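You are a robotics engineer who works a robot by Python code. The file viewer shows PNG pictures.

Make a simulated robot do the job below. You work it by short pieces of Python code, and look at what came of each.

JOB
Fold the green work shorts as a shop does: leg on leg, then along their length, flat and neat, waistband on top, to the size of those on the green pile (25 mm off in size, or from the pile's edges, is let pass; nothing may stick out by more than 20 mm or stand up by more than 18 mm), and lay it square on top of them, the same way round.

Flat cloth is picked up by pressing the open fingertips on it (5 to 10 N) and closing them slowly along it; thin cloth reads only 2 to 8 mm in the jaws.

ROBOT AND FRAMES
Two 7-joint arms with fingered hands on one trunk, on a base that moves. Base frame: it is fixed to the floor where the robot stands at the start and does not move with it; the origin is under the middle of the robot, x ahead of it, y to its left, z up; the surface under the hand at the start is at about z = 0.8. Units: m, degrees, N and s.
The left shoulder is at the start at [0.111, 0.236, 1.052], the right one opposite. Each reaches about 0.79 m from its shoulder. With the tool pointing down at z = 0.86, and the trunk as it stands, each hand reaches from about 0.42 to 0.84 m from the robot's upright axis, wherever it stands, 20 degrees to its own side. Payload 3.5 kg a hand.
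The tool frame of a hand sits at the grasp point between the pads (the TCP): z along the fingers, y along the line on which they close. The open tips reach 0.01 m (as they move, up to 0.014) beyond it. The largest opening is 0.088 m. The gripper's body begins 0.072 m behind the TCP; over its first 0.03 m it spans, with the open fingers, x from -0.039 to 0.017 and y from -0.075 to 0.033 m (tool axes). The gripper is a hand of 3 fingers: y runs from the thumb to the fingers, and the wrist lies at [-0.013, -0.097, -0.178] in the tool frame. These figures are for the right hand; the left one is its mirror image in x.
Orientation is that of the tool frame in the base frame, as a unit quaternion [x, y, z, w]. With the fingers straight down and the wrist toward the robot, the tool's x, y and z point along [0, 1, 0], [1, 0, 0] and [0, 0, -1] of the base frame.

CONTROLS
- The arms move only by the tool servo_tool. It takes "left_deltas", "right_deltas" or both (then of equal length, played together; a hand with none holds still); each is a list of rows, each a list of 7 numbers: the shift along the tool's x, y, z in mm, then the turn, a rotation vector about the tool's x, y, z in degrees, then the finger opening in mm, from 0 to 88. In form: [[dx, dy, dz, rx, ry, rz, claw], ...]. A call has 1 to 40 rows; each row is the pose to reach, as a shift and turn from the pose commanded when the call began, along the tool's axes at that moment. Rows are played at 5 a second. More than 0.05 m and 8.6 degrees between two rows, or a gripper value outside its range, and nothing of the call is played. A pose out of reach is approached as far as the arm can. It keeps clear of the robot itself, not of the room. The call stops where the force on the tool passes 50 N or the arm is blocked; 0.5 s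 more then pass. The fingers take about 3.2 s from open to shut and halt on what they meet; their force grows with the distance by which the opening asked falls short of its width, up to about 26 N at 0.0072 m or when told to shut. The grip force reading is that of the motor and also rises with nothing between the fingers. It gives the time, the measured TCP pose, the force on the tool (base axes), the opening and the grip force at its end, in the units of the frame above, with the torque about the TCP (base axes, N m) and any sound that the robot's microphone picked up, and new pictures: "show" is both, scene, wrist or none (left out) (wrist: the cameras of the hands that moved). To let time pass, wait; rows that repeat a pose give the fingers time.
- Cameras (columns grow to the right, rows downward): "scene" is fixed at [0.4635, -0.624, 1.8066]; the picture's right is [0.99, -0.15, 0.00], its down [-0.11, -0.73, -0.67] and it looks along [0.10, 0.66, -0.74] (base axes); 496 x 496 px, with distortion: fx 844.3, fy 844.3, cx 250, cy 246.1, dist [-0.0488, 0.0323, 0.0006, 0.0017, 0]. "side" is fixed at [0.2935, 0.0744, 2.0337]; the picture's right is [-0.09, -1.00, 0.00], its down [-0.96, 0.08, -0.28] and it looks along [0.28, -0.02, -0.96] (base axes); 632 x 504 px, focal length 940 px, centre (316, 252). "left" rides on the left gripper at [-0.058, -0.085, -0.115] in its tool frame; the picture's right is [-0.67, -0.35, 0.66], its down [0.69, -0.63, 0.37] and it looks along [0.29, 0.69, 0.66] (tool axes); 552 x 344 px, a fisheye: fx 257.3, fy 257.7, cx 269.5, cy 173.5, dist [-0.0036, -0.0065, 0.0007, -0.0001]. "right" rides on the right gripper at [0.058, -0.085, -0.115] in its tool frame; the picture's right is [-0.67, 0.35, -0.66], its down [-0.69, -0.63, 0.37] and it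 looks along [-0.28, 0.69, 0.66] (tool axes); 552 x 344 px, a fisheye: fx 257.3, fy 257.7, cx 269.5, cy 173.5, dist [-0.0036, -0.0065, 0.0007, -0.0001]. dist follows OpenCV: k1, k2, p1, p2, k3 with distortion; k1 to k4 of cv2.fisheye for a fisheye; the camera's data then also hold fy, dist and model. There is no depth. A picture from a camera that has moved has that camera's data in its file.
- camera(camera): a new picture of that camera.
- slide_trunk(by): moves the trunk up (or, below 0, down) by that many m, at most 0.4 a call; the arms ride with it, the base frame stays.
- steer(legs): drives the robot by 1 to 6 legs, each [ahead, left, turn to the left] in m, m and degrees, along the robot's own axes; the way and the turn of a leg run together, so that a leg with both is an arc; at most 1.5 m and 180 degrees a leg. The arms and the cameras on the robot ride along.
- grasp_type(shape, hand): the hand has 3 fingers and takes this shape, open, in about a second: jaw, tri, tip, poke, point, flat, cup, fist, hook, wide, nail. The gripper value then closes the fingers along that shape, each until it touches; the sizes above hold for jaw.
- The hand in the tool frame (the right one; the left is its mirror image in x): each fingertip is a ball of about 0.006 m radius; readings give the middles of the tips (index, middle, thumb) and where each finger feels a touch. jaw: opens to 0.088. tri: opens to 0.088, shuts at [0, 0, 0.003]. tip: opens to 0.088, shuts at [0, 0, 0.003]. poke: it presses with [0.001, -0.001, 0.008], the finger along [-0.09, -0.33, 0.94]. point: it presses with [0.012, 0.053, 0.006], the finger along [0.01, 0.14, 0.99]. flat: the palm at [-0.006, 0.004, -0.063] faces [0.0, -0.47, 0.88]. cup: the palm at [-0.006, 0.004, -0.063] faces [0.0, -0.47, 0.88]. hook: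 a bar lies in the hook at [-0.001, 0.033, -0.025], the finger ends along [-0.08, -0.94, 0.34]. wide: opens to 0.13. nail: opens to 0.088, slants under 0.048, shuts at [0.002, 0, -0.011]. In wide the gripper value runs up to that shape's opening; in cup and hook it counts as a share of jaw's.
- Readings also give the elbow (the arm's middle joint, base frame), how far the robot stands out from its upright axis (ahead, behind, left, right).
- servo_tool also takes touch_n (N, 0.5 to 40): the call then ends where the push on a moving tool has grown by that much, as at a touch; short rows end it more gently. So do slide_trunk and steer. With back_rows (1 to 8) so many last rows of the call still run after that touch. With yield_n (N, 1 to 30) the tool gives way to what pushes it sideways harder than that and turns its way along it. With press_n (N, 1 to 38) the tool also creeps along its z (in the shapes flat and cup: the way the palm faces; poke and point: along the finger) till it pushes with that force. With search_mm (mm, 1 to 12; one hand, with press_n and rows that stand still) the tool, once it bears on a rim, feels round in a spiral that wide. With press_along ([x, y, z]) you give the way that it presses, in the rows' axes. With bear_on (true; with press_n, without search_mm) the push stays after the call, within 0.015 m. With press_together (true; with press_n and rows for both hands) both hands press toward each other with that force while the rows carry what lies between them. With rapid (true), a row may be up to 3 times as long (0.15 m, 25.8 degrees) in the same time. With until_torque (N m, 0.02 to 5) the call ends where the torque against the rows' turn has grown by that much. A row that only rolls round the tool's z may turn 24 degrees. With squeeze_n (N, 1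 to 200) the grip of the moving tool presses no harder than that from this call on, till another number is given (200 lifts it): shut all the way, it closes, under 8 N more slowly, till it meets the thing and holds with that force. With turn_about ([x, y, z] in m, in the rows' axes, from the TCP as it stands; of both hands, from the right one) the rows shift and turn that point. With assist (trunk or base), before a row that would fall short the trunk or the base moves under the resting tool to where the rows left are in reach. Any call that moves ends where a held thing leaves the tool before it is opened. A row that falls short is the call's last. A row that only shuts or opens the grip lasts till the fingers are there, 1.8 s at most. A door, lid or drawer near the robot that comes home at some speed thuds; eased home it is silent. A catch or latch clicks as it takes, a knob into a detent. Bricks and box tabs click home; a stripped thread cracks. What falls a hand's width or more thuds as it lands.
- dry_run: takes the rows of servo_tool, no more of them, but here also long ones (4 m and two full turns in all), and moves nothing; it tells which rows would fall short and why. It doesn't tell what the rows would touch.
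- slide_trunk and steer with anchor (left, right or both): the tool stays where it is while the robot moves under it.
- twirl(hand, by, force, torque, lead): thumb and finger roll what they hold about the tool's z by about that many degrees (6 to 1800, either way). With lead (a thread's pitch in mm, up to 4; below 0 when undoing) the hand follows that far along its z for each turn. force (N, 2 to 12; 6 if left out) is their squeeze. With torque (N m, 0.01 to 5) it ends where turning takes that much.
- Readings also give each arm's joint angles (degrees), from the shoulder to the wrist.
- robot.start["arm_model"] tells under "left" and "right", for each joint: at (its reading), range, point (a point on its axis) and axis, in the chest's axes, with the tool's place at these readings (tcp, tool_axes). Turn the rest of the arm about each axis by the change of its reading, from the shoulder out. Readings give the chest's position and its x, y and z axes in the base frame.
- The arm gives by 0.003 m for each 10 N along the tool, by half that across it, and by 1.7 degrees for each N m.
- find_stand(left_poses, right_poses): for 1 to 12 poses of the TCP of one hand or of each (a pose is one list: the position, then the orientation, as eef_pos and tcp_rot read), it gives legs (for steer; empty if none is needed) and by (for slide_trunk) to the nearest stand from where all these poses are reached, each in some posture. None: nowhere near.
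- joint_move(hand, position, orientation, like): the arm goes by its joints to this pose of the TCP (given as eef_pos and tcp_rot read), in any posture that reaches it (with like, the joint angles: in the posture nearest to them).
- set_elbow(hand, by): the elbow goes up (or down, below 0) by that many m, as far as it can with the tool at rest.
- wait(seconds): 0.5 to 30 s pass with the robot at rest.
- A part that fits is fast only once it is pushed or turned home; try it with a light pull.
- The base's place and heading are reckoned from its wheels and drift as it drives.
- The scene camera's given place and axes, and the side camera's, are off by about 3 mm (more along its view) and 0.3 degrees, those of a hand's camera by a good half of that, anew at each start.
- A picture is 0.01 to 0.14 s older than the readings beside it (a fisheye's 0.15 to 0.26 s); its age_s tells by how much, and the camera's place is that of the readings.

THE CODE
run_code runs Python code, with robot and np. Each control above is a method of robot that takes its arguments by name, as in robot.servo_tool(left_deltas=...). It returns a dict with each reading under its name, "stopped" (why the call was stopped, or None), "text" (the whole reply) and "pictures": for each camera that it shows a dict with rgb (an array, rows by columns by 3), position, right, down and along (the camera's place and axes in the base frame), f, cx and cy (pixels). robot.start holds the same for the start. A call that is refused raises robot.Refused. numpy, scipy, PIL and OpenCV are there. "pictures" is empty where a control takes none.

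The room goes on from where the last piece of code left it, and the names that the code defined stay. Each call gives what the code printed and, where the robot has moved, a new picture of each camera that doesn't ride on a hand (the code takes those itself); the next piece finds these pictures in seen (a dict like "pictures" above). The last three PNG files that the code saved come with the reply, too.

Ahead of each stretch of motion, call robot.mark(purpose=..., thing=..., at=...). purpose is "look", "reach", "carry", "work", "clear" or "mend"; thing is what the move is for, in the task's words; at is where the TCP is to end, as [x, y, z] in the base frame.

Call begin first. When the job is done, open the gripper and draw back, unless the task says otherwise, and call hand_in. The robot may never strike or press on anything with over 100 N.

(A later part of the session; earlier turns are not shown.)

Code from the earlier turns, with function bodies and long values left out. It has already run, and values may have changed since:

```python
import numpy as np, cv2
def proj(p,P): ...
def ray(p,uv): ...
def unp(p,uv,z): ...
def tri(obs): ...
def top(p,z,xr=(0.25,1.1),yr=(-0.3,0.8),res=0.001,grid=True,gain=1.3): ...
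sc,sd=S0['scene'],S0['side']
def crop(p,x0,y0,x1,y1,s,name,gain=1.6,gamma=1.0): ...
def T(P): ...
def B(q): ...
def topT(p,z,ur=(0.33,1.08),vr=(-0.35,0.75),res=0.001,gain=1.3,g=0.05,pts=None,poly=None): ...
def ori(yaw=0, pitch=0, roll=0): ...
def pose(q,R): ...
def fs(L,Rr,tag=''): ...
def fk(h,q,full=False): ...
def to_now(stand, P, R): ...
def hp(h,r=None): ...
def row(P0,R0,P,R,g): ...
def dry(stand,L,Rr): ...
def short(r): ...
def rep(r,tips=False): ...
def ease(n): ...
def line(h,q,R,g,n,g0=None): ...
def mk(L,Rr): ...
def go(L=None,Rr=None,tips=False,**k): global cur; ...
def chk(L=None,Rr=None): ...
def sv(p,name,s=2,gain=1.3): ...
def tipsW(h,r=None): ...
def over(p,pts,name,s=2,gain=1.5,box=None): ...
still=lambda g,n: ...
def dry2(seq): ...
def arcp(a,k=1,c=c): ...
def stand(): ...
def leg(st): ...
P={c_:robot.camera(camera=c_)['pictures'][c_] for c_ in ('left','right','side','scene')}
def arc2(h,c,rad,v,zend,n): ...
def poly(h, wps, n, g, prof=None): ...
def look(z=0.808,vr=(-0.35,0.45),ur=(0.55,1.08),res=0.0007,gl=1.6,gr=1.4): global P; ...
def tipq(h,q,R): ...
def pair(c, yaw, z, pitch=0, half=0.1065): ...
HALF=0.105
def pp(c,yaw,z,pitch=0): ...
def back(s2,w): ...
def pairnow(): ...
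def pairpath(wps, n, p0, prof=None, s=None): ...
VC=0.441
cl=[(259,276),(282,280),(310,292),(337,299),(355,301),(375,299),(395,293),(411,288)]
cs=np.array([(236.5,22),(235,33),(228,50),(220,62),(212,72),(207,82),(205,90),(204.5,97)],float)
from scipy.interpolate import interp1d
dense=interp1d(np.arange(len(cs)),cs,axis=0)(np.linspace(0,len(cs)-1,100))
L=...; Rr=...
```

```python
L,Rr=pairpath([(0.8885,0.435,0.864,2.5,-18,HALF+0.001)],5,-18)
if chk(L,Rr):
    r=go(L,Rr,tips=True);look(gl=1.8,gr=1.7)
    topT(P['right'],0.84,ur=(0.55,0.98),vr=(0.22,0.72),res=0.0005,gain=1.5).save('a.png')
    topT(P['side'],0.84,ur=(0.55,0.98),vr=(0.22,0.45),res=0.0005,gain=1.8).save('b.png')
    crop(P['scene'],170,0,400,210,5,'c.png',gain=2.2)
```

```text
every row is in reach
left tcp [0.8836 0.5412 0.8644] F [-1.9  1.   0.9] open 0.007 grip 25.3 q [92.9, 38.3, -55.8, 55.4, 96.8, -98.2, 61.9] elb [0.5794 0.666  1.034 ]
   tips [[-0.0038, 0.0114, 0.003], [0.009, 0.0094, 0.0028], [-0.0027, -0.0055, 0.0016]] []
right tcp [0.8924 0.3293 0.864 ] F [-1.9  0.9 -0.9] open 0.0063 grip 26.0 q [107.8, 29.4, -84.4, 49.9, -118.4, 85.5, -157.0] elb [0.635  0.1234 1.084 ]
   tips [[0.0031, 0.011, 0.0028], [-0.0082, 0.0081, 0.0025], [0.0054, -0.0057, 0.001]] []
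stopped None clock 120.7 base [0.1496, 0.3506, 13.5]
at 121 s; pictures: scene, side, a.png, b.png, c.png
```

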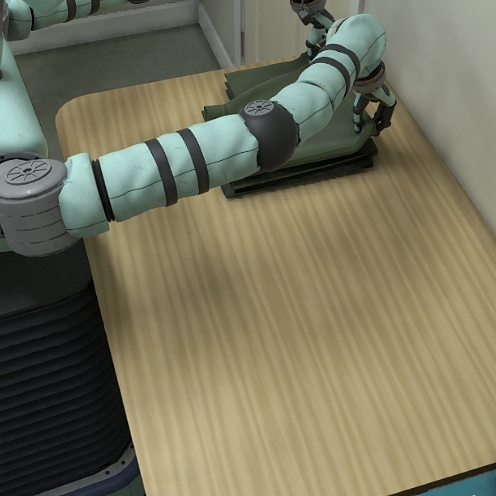

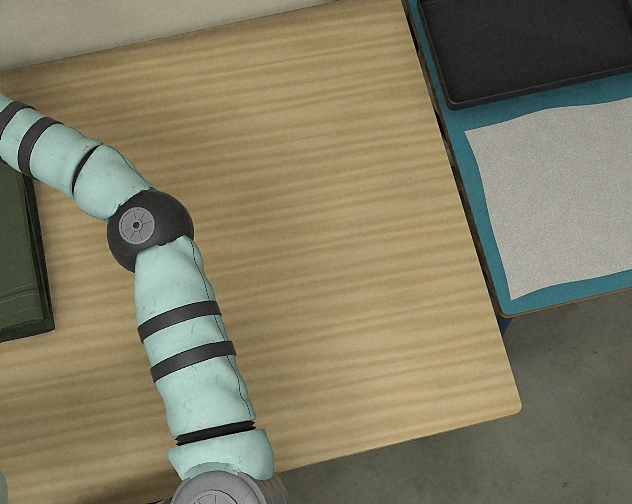

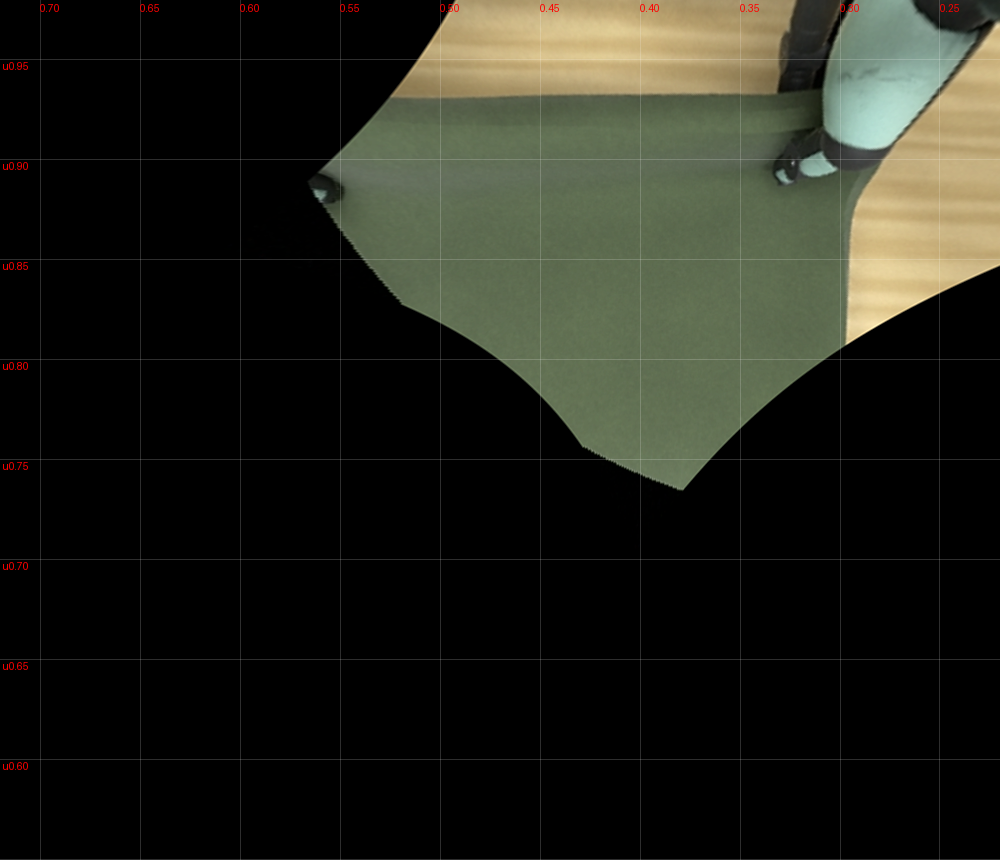

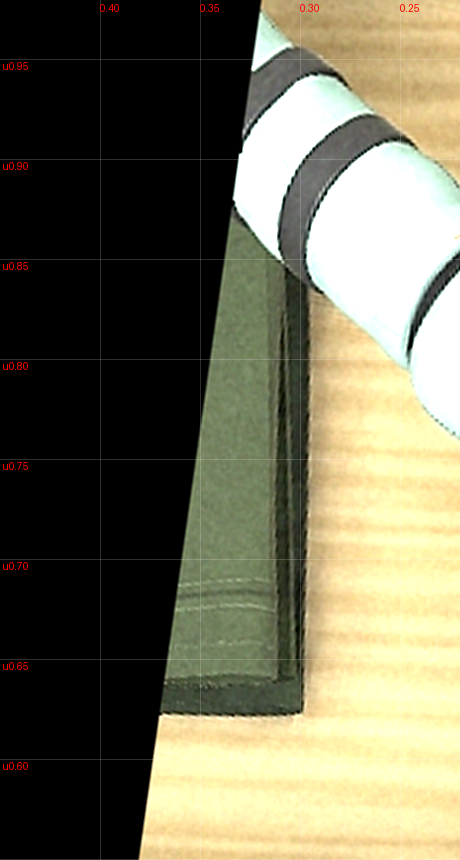

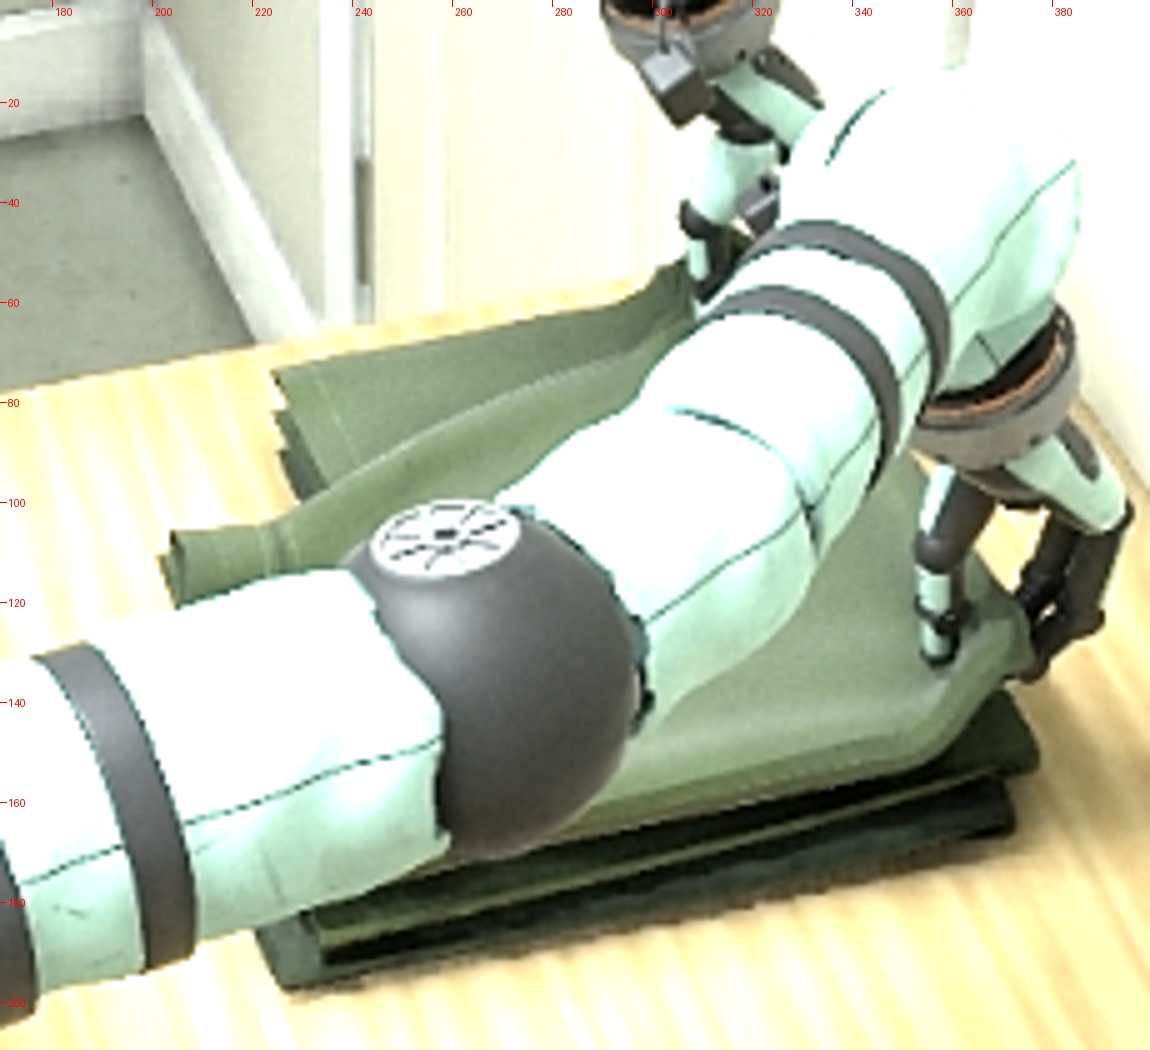

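```python
robot.mark(purpose='clear',thing='folded green work shorts: let go on the pile',at=list(B([0.80,0.56,0.95])))
rows=[[0,0,0,0,0,0,g] for g in (10,20,30,40,50,60,70,70)]
r=robot.servo_tool(left_deltas=rows,right_deltas=rows);cur=r;rep(r,True);print(T(tipsW('left')),T(tipsW('right')))
look(gl=1.8,gr=1.5);crop(P['scene'],170,0,420,210,5,'c.png',gain=2.2)
```

```text
left tcp [0.8839 0.5413 0.8642] F [-1.6  1.2  0.9] open 0.0683 grip 0.0 q [92.9, 38.3, -55.9, 55.4, 96.8, -98.2, 62.0] elb [0.5794 0.666  1.034 ]
   tips [[-0.0063, 0.04, 0.0036], [0.0103, 0.0405, 0.0033], [0.0, -0.0421, 0.0022]] []
right tcp [0.8927 0.3289 0.8642] F [-1.1  0.3 -0.3] open 0.0686 grip 0.1 q [107.9, 29.4, -84.4, 49.8, -118.3, 85.6, -157.1] elb [0.635  0.1234 1.084 ]
   tips [[0.0044, 0.0399, 0.003], [-0.0096, 0.0419, 0.0028], [0.0001, -0.0407, 0.0025]] []
stopped None clock 124.7 base [0.1496, 0.3506, 13.5]
[[0.921  0.5367 0.8484]
 [0.9209 0.5533 0.8486]
 [0.8432 0.5395 0.8751]] [[0.9295 0.3348 0.849 ]
 [0.9321 0.3209 0.8486]
 [0.8533 0.3273 0.8744]]
at 125 s; pictures: scene, side, a.png, b.png, c.png
```

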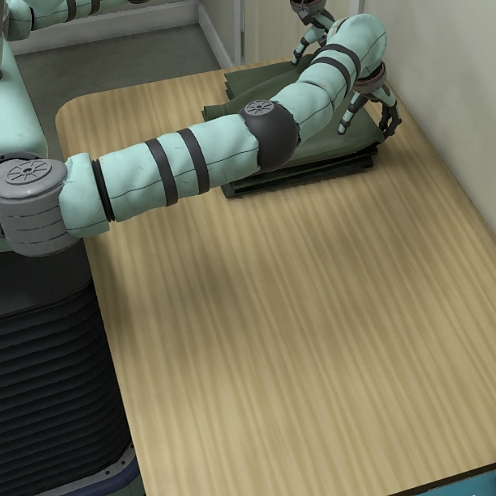

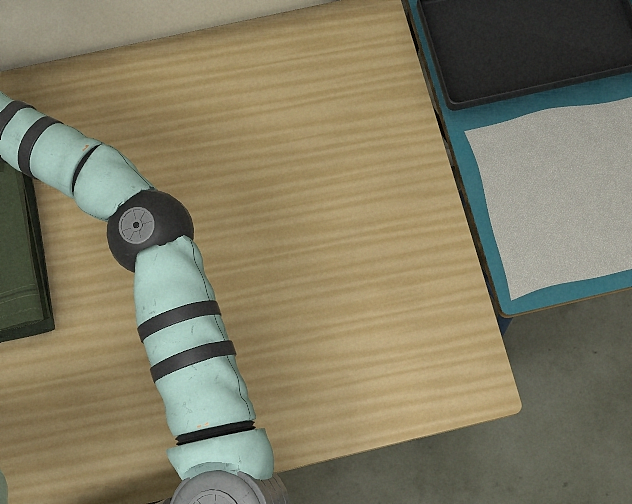

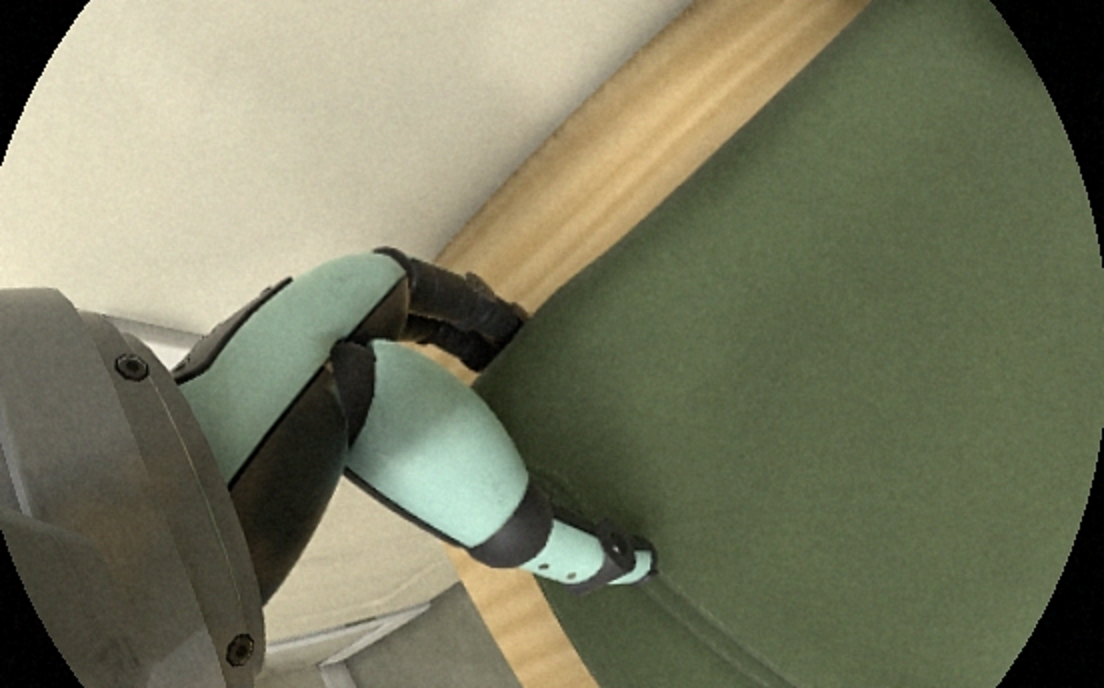

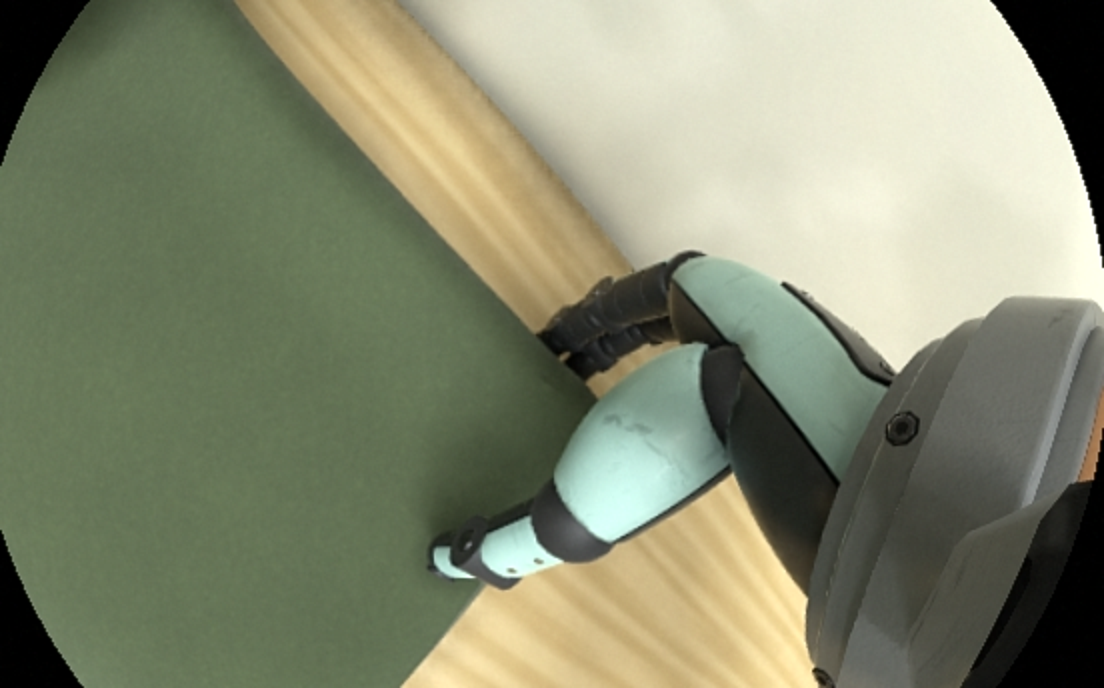

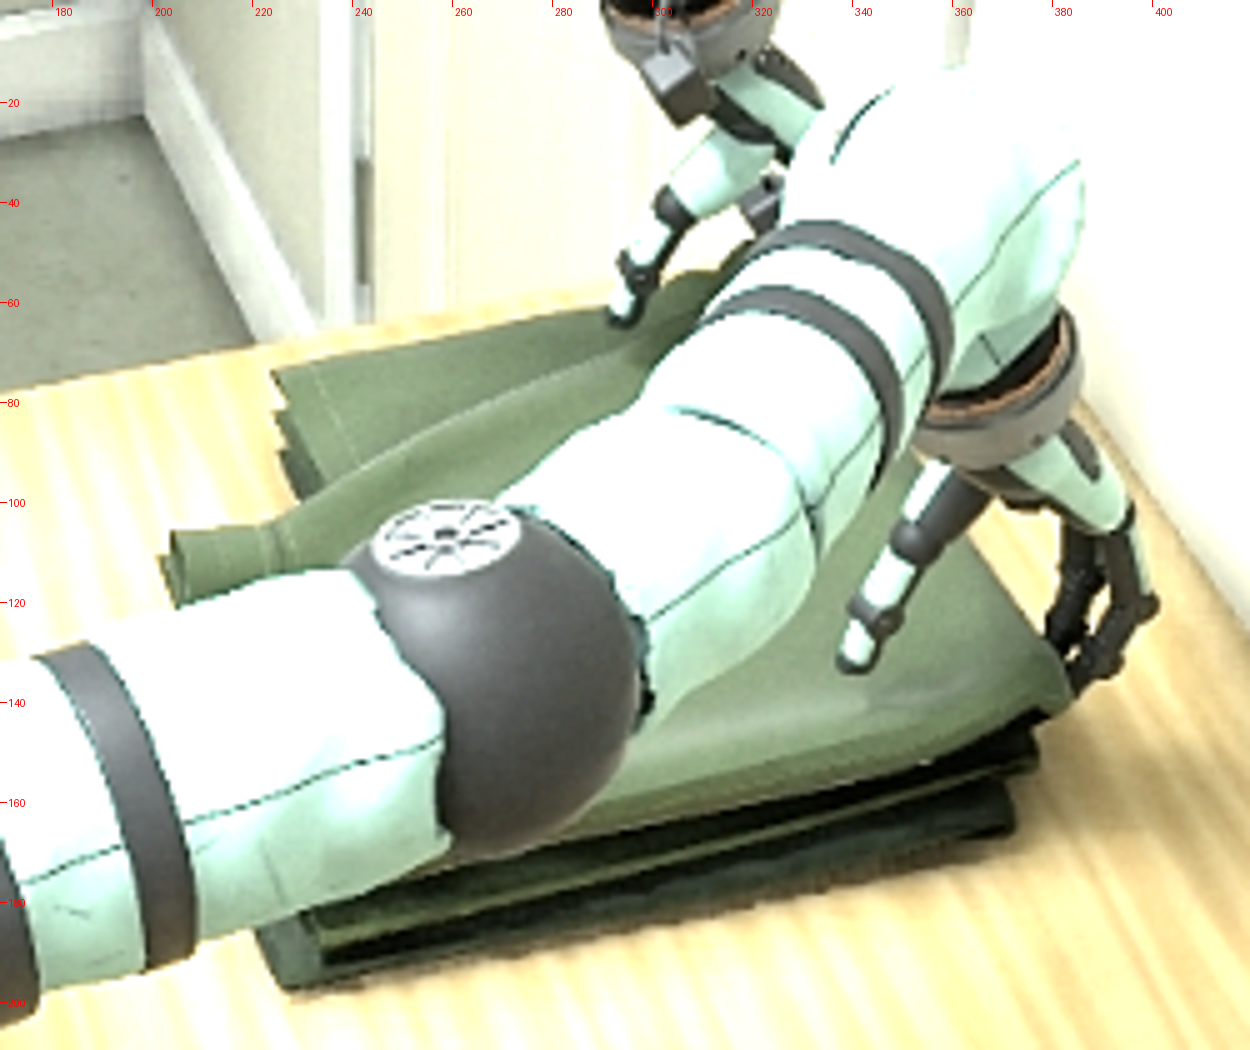

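```python
L=poly('left',[((0.892,0.5413,0.864),ori(2.5,-16)),((0.897,0.542,0.885),ori(2,-10)),((0.885,0.545,0.93),ori(0,-4)),((0.78,0.56,0.97),ori(0,-5)),((0.68,0.57,0.97),ori(0,-10))],22,[70,88,88,88,88,88],prof=[1.3,2.2,3,4,5])
Rr=poly('right',[((0.901,0.329,0.864),ori(2.5,-16)),((0.906,0.329,0.885),ori(2,-10)),((0.893,0.326,0.93),ori(0,-4)),((0.77,0.29,0.96),ori(10,-5)),((0.63,0.24,0.94),ori(25,-5))],22,[70,88,88,88,88,88],prof=[1.3,2.2,3,4,5])
if chk(L,Rr):
    r=go(L,Rr);look(gl=1.8,gr=1.5);crop(P['scene'],170,20,420,210,5,'c.png',gain=2.2)
```

```text
every row is in reach
left tcp [0.6795 0.57   0.9693] F [ 1.1 -1.1  1.9] open 0.0808 grip 0.0 q [91.9, 78.3, -52.7, 122.0, 115.5, -105.6, 94.7] elb [0.4569 0.8173 1.106 ]
right tcp [0.6299 0.2394 0.9395] F [ 0.2 -1.4  0.1] open 0.0823 grip 0.0 q [112.9, 77.1, -78.3, 141.4, -127.6, 84.4, -129.0] elb [ 0.5431 -0.0932  1.16  ]
stopped None clock 129.7 base [0.1496, 0.3506, 13.5]
at 130 s; pictures: scene, side, a.png, b.png, c.png
```

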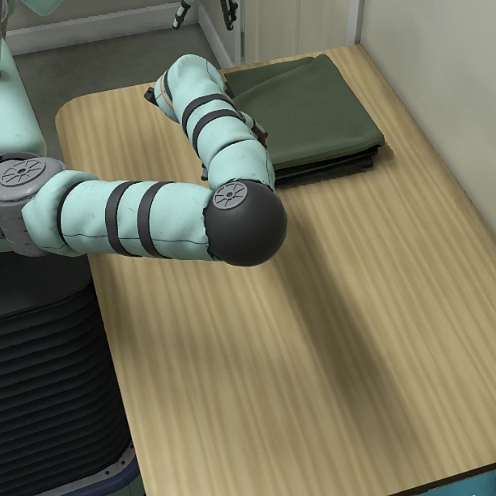

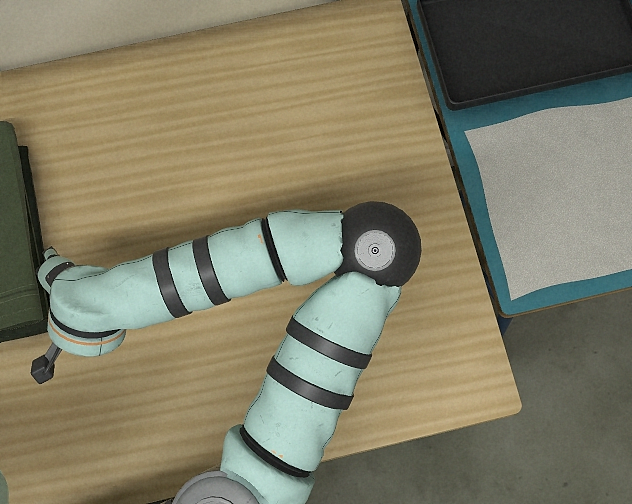

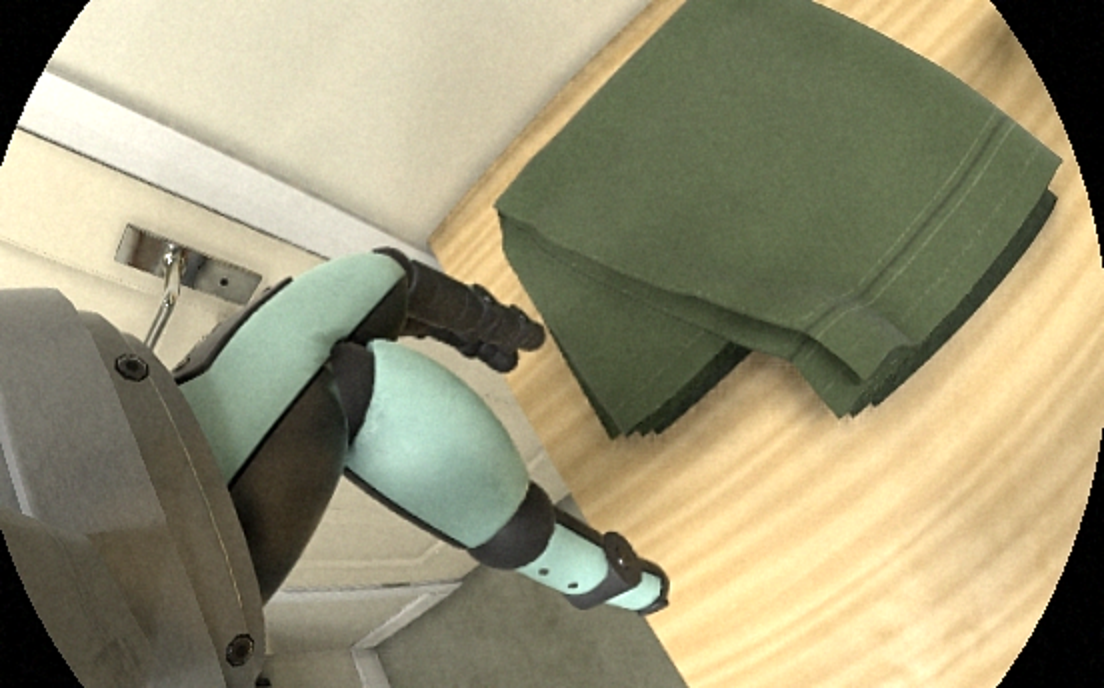

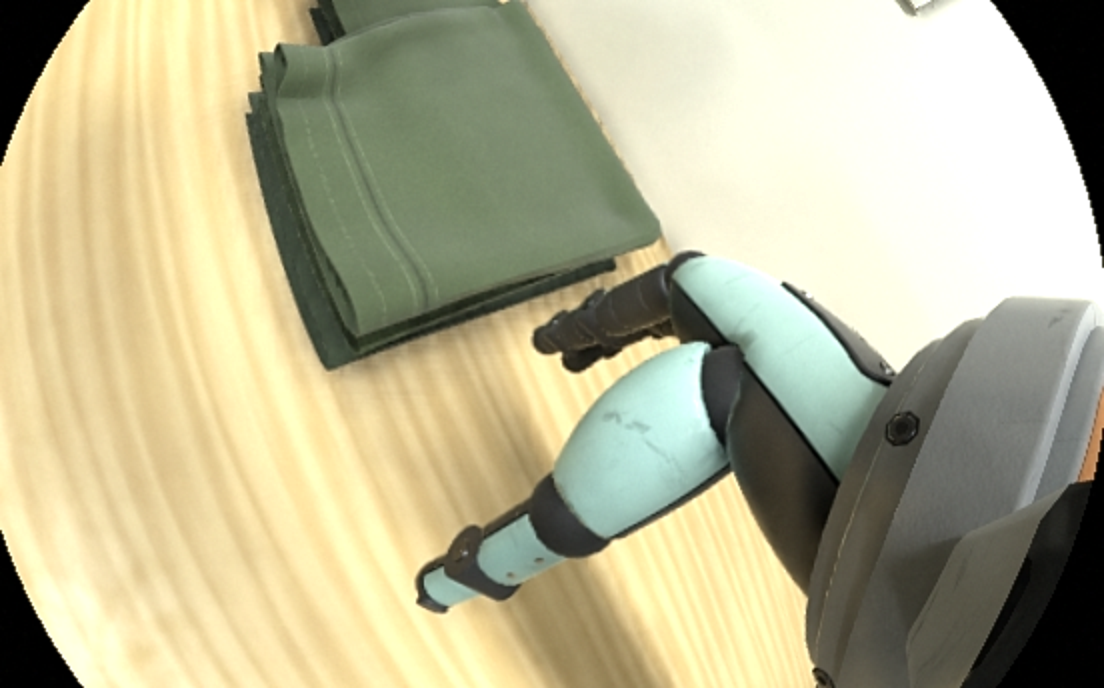

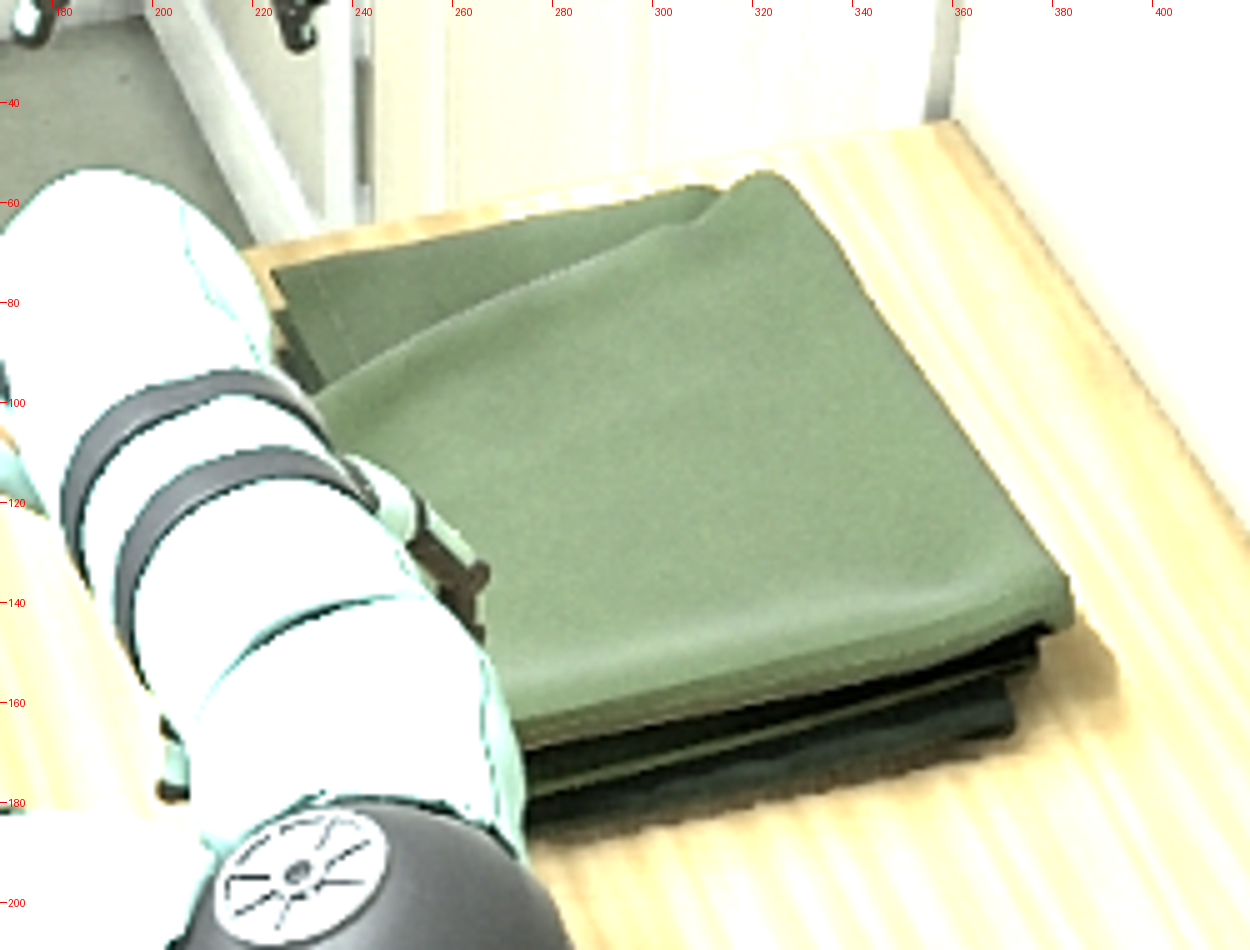

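```python
W7=P
crop(P['left'],360,120,500,230,8,'a.png',gain=2.6)
crop(P['right'],110,0,250,200,6,'b.png',gain=1.9)
crop(P['side'],0,100,80,350,5,'c.png',gain=2.4)
```

```text
at 130 s; pictures: a.png, b.png, c.png
```

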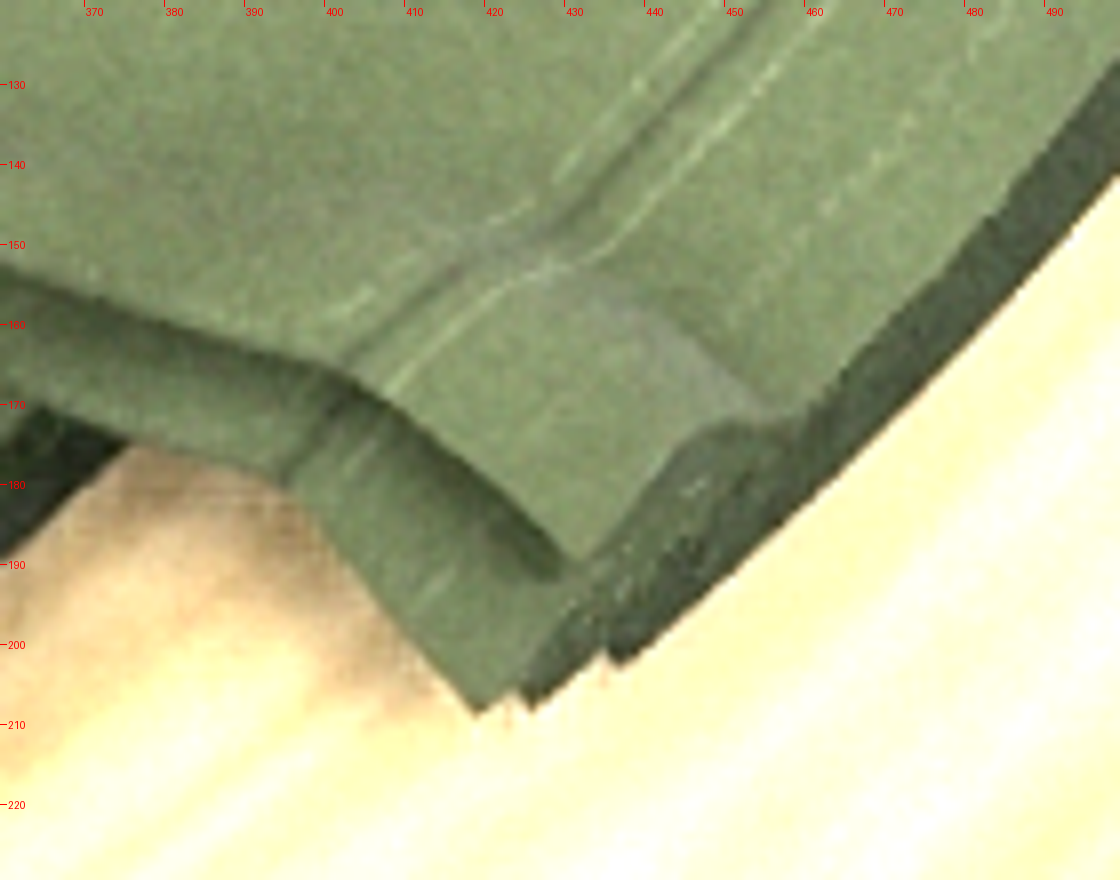

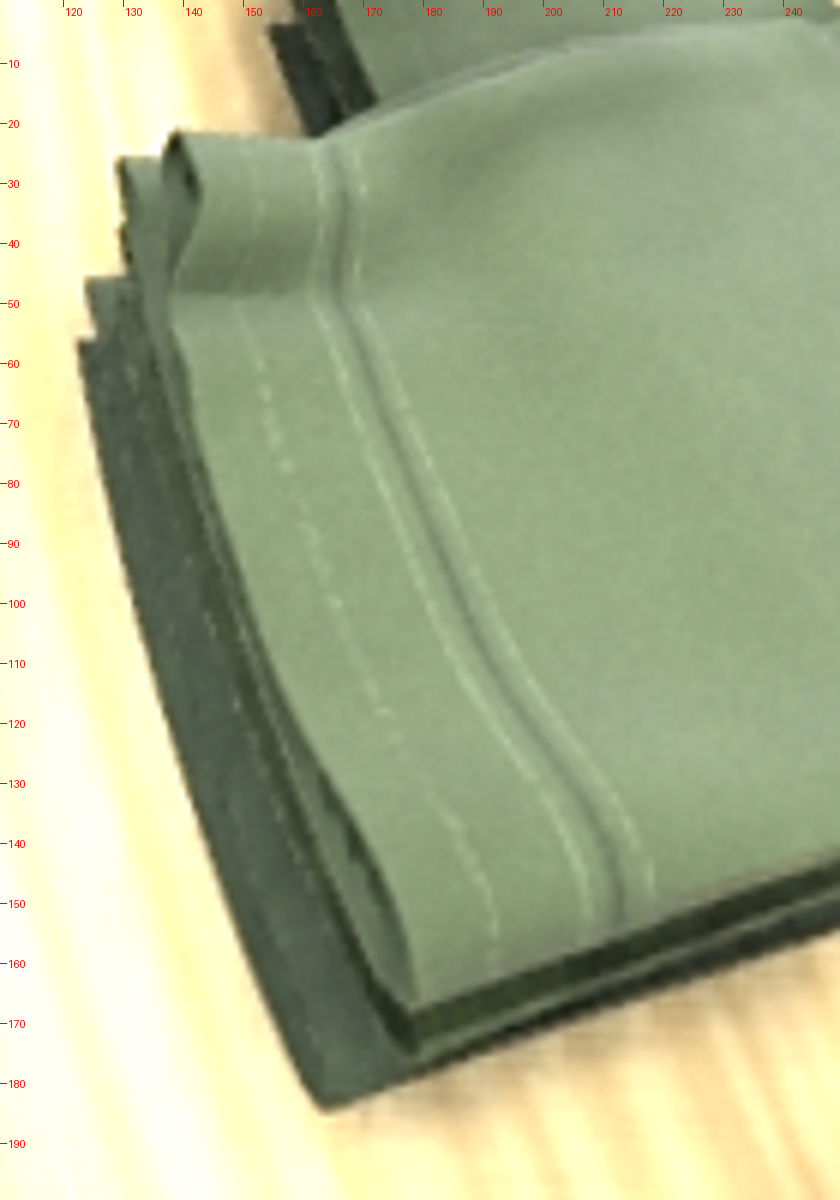

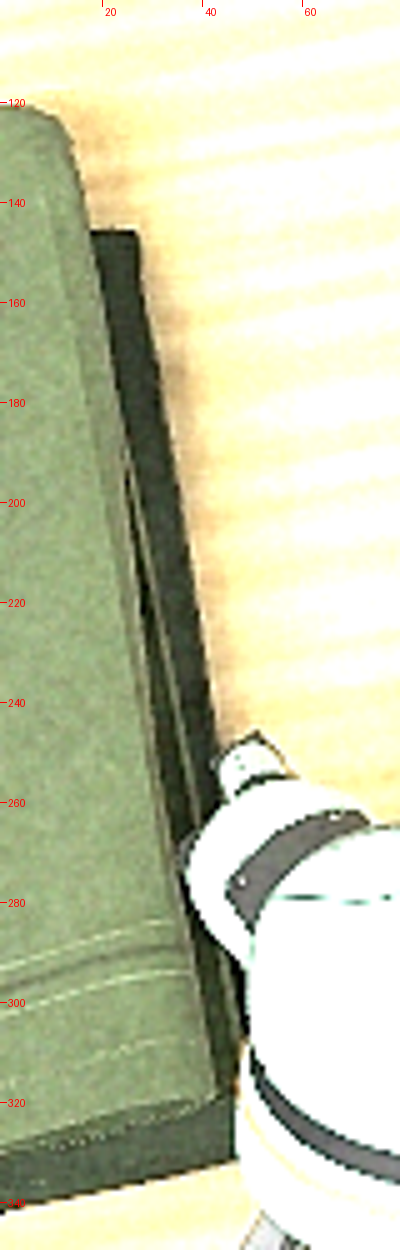

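```python
for n,o in [('top wb corner',[(P['left'],(431,191)),(P['right'],(139,22))]),('lower leg wb corner',[(P['left'],(419,208.5)),(P['right'],(129.5,26))]),
  ('kink valley',[(P['left'],(457,173)),(P['right'],(137.5,50))]),('kink crest',[(P['left'],(447,174)),(P['right'],(143,32))]),('seam valley',[(P['left'],(428,149)),(P['right'],(166,50))]),('seam edge',[(P['left'],(403,166)),(P['right'],(165,22))]),
  ('pile corner2',[(P['left'],(426,208)),(P['right'],(124,46))]),('pile corner3',[(P['left'],(437,203)),(P['right'],(122.5,56))]),
  ('wb centre',[(P['left'],(530.5,80.5)),(P['right'],(179.5,165)),(P['side'],(42.5,318))]),('pile low near-right',[(P['left'],(528,99)),(P['right'],(163.5,184.5))]),
  ('pile top near-right',[(P['right'],(178,175)),(sc,(233.5,186.5)),(sd,(49,316))]),
  ('far-left',[(P['left'],(247.5,103)),(P['scene'],(324,54.5)),(P['right'],(260,1))]),('far-right',[(P['right'],(330,115)),(P['scene'],(384,140)),(P['side'],(10,124))]),
  ('hem corner',[(P['left'],(311,217)),(P['scene'],(224,73.5))])]:
    x,e=tri(o);print(n,T(x),e)
def avg(cam,n=10):
    ps=[robot.camera(camera=cam)['pictures'][cam] for _ in range(n)]
    p=dict(ps[-1]);p['f32']=np.mean([q['rgb'].astype(np.float32) for q in ps],0);print(cam,'frame noise',np.std(ps[0]['rgb'].astype(float)-ps[1]['rgb']));p['rgb']=np.clip(p['f32']+.5,0,255).astype(np.uint8);return p
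AL,AR=avg('left'),avg('right')
def sweep(cams,ur=(0.62,0.94),vr=(0.28,0.62),zs=np.arange(0.815,0.885,0.001),res=0.001,win=9):
    us=np.arange(ur[1],ur[0],-res);vs=np.arange(vr[1],vr[0],-res);X,Y=np.meshgrid(us,vs,indexing='ij');S=[]
    gs=[np.log(p['f32'].mean(2)+5) for p in cams]
    for z in zs:
        ims=[]
        for p,g in zip(cams,gs):
            uv=proj(p,B(np.stack([X,Y,np.full_like(X,z)],-1))).astype(np.float32)
            im=cv2.remap(g,uv[...,0],uv[...,1],cv2.INTER_LINEAR)
            im=cv2.GaussianBlur(im,(0,0),1.0)-cv2.GaussianBlur(im,(0,0),4)
            im=im/np.sqrt(cv2.GaussianBlur(im*im,(0,0),4)+1e-6)
            ims.append(im)
        S.append(cv2.GaussianBlur(ims[0]*ims[1],(0,0),win))
    S=np.array(S);return us,vs,zs[S.argmax(0)],S.max(0)
us,vs,H,Cf=sweep([AL,AR])
print('      '+' '.join('%5.2f'%v for v in vs[10::20]))
for i in range(10,len(us),20): print('%.2f '%us[i],' '.join(('%5.0f'%(H[i,j]*1000) if Cf[i,j]>0.3 else '    .') for j in range(10,len(vs),20)))
topT(AL,0.845,ur=(0.58,0.98),vr=(0.24,0.66),res=0.0005,gain=2.2).save('a.png');topT(AR,0.845,ur=(0.58,0.98),vr=(0.24,0.66),res=0.0005,gain=1.7).save('b.png')
```

```text
top wb corner [0.6537 0.4829 0.8574] [0.0011, 0.0011]
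lower leg wb corner [0.6525 0.5009 0.8345] [0.0007, 0.0007]
kink valley [0.6488 0.4501 0.8434] [0.0005, 0.0005]
kink crest [0.6531 0.4618 0.8608] [0.0007, 0.0007]
seam valley [0.6893 0.4523 0.8367] [0.0007, 0.0007]
seam edge [0.691  0.4859 0.8538] [0.001, 0.001]
pile corner2 [0.6511 0.4934 0.8049] [0.0005, 0.0005]
pile corner3 [0.647  0.4799 0.8003] [0.0006, 0.0006]
wb centre [0.6428 0.3079 0.8487] [0.0019, 0.0027, 0.0041]
pile low near-right [0.6392 0.3009 0.8063] [0.0004, 0.0004]
pile top near-right [0.6472 0.3037 0.8245] [0.0036, 0.0027, 0.003]
far-left [0.9087 0.5665 0.8588] [0.0033, 0.0033, 0.0038]
far-right [0.9161 0.3067 0.857 ] [0.0029, 0.0033, 0.0029]
hem corner [0.7186 0.5963 0.8369] [0.0052, 0.0052]
left frame noise 2.1808944679694
right frame noise 4.174306426126205
       0.61  0.59  0.57  0.55  0.53  0.51  0.49  0.47  0.45  0.43  0.41  0.39  0.37  0.35  0.33  0.31  0.29
0.93      .     .     .   850   850   849   848   848   848   848   848   849   850     .     .     .     .
0.91      .     .   815     .     .     .     .     .     .     .     .     .     .     .     .     .     .
0.89      .     .   857   845     .     .     .     .     .     .     .     .     .     .     .     .     .
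0.87      .     .     .   858   856     .     .     .     .     .     .     .     .     .     .     .     .
0.85      .     .     .   857     .     .     .     .     .     .     .     .     .     .     .     .     .
0.83      .     .     .   858     .     .     .     .     .     .     .     .     .     .     .     .   840
0.81      .     .     .   860     .     .   845     .     .     .     .     .     .     .     .     .   840
0.79      .     .     .     .   863     .     .   846     .     .     .     .     .     .     .     .   840
0.77      .     .     .     .   865   817     .     .   847   847   848   847   847     .   881     .   839
0.75      .     .     .     .     .   853   856   845   845   846   846   846   847     .     .     .   839
0.73      .     .     .     .   834   855   853   843   842   843   844     .   845     .     .     .   839
0.71      .     .     .     .     .     .   854   855   842   842   842   842   843     .     .     .   838
0.69      .     .     .     .     .     .   854   854   844   843   842   842   843   846   852   855   837
0.67      .     .     .     .     .     .     .     .   849   845   844   843   844   847   853     .   836
0.65      .     .     .   815   815     .     .     .   850   847   844   844   844   847     .     .     .
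0.63      .     .     .   815   815   815   815   815   815   815   849   849   849   850     .     .     .
at 134 s; pictures: a.png, b.png
```

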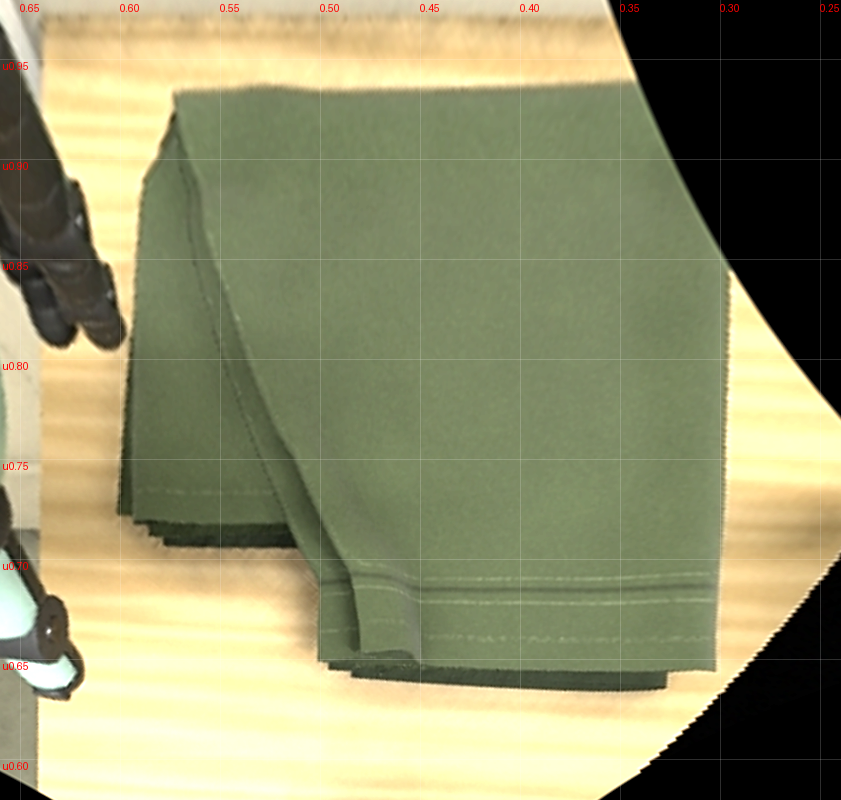

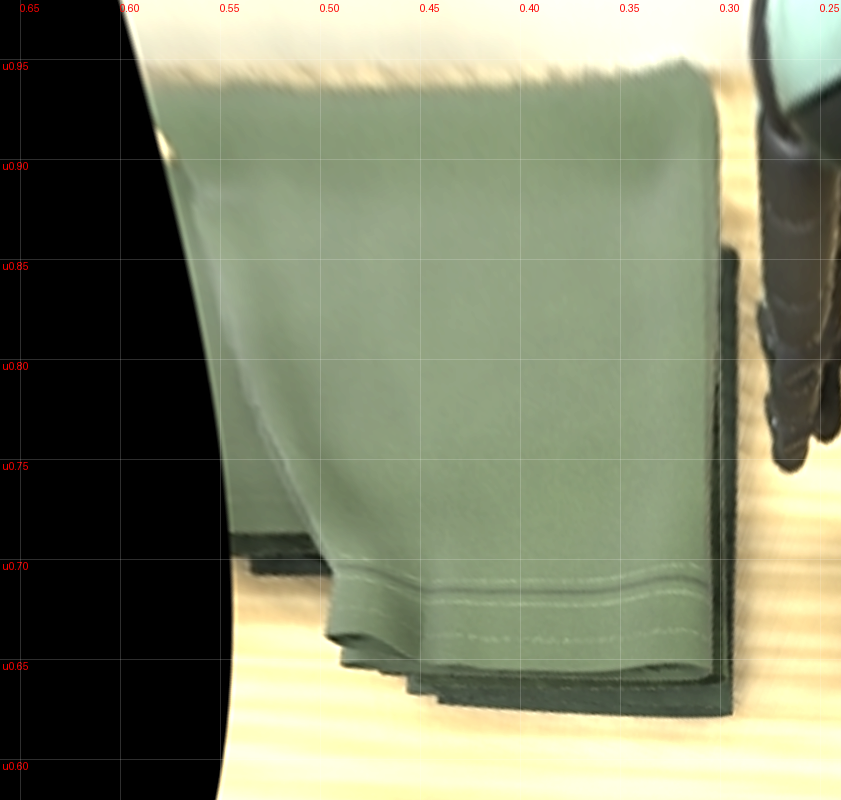

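```python
MID={'left':np.array([0.0089,0.0893,-0.0158]),'right':np.array([-0.009,0.0893,-0.016])}
IDX={'left':np.array([-0.0101,0.0803,-0.021]),'right':np.array([0.0089,0.0813,-0.0219])}
THB={'left':np.array([-0.0336,0.0478,-0.0387]),'right':np.array([0.0336,0.0475,-0.0402])}
def padq(h,q,R): return np.array(q)-T(R.apply((MID[h]+IDX[h])/2))
RL=ori(-22,0,14);RR=ori(22,0,-15)
for h,R in (('left',RL),('right',RR)):
    m=T(R.apply((MID[h]+IDX[h])/2));print(h,[T(R.apply(a[h]))-m for a in (MID,IDX,THB)],'cam',T(R.apply([-0.058 if h=='left' else 0.058,-0.085,-0.115]))-m)
L=poly('left',[(padq('left',(0.668,0.44,0.90),RL),RL),(padq('left',(0.668,0.428,0.862),RL),RL),(padq('left',(0.668,0.436,0.850),RL),RL),(padq('left',(0.668,0.475,0.847),RL),RL)],22,88,prof=[3,4,4.7,6.5])
Rr=poly('right',[(padq('right',(0.668,0.32,0.90),RR),RR),(padq('right',(0.668,0.324,0.865),RR),RR),(padq('right',(0.668,0.323,0.852),RR),RR),(padq('right',(0.668,0.322,0.846),RR),RR)],22,88,prof=[3,4,4.7,6.5])
chk(L,Rr)
```

```text
left [array([ 0.0079,  0.0074, -0.0002]), array([-0.0079, -0.0074,  0.0002]), array([-0.0481, -0.0204,  0.0117])] cam [-0.1871 -0.0097  0.0798]
right [array([ 0.0072, -0.0072, -0.0005]), array([-0.0072,  0.0072,  0.0005]), array([-0.0493,  0.0211,  0.0118])] cam [-0.1882  0.0112  0.0778]
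left hand would fall short: row 8, 9, 10, 11, 12, 13, 14, 15, 16, 17, 18, 19, 20, 21, 22 (row 8: joint 4 at its end (1 is at the shoulder); short by 0.013 m and 3.0 degre | right hand would fall short: row 6, 7, 8, 9, 10, 11 (row 6: joint 4, 5 at its end (1 is at the shoulder); short by 0.006 m and 1.0 degrees; another posture of the arm rea
at 136 s; pictures: scene, side
```

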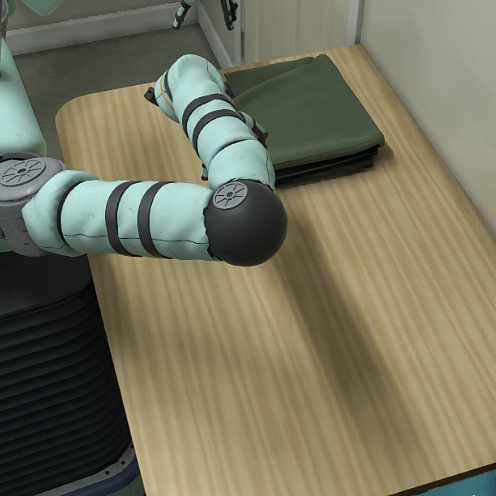

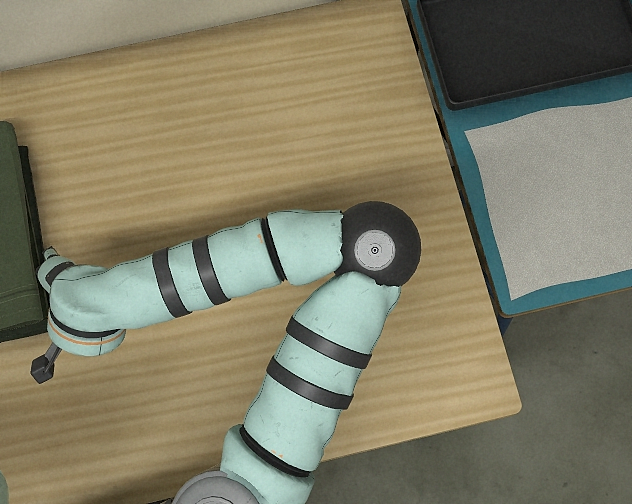

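```python
RL=ori(0,0,0);RR=ori(0,0,0)
L=poly('left',[((0.674,0.47,0.915),RL),((0.674,0.432,0.868),RL),((0.674,0.438,0.853),RL),((0.674,0.474,0.850),RL)],20,[88,40,24,24,24],prof=[2.2,4,4.7,6.5])
Rr=poly('right',[((0.76,0.29,0.93),ori(10)),((0.846,0.324,0.89),RR),((0.848,0.325,0.875),RR),((0.848,0.325,0.855),RR)],20,88,prof=[2.2,4,4.7,6.5])
if chk(L,Rr):
    robot.mark(purpose='work',thing='folded green work shorts: smooth the waistband and press the folds flat',at=list(B([0.674,0.474,0.843])))
    r=go(L,Rr,tips=True)
    if r['stopped'] is None:
        r=robot.servo_tool(left_deltas=still(24,12),right_deltas=still(88,12),press_n=7);cur=r;rep(r,True)
    look(gl=1.8,gr=1.5);crop(P['scene'],170,20,420,210,5,'c.png',gain=2.2)
```

```text
every row is in reach
left tcp [0.6735 0.4735 0.8509] F [-0.6 -0.3  2.4] open 0.0248 grip 0.1 q [84.3, 59.8, -66.0, 132.0, 81.5, -105.4, 119.0] elb [0.5193 0.7693 1.032 ]
   tips [[-0.0049, 0.018, 0.003], [0.0083, 0.018, 0.0029], [0.0001, -0.0192, 0.0019]] []
right tcp [0.8476 0.3256 0.8554] F [ 0.5 -0.2  0.6] open 0.0823 grip 0.0 q [106.9, 42.4, -88.2, 88.1, -143.1, 81.8, -120.7] elb [0.6316 0.0551 1.095 ]
   tips [[0.0044, 0.0455, 0.0028], [-0.0089, 0.0505, 0.003], [-0.0002, -0.0506, 0.0004]] []
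stopped None clock 142.3 base [0.1496, 0.3506, 13.5]
left tcp [0.6734 0.4737 0.8468] F [0.  0.1 6.1] open 0.0217 grip 0.0 q [83.6, 59.6, -66.2, 131.7, 80.3, -105.0, 118.7] elb [0.5184 0.7694 1.028 ]
   tips [[-0.0049, 0.018, 0.003], [0.0094, 0.018, 0.0045], [0.0012, -0.0194, 0.003]] []
right tcp [0.8474 0.3255 0.8471] F [-1.2 -1.4  6.8] open 0.0766 grip 0.0 q [106.0, 42.0, -88.6, 87.9, -144.2, 80.8, -119.7] elb [0.6318 0.0561 1.089 ]
   tips [[0.0049, 0.0486, 0.0018], [-0.0089, 0.0505, 0.003], [0.0014, -0.0473, 0.0014]] []
stopped None clock 145.2 base [0.1496, 0.3506, 13.5]
at 146 s; pictures: scene, side, a.png, b.png, c.png
```

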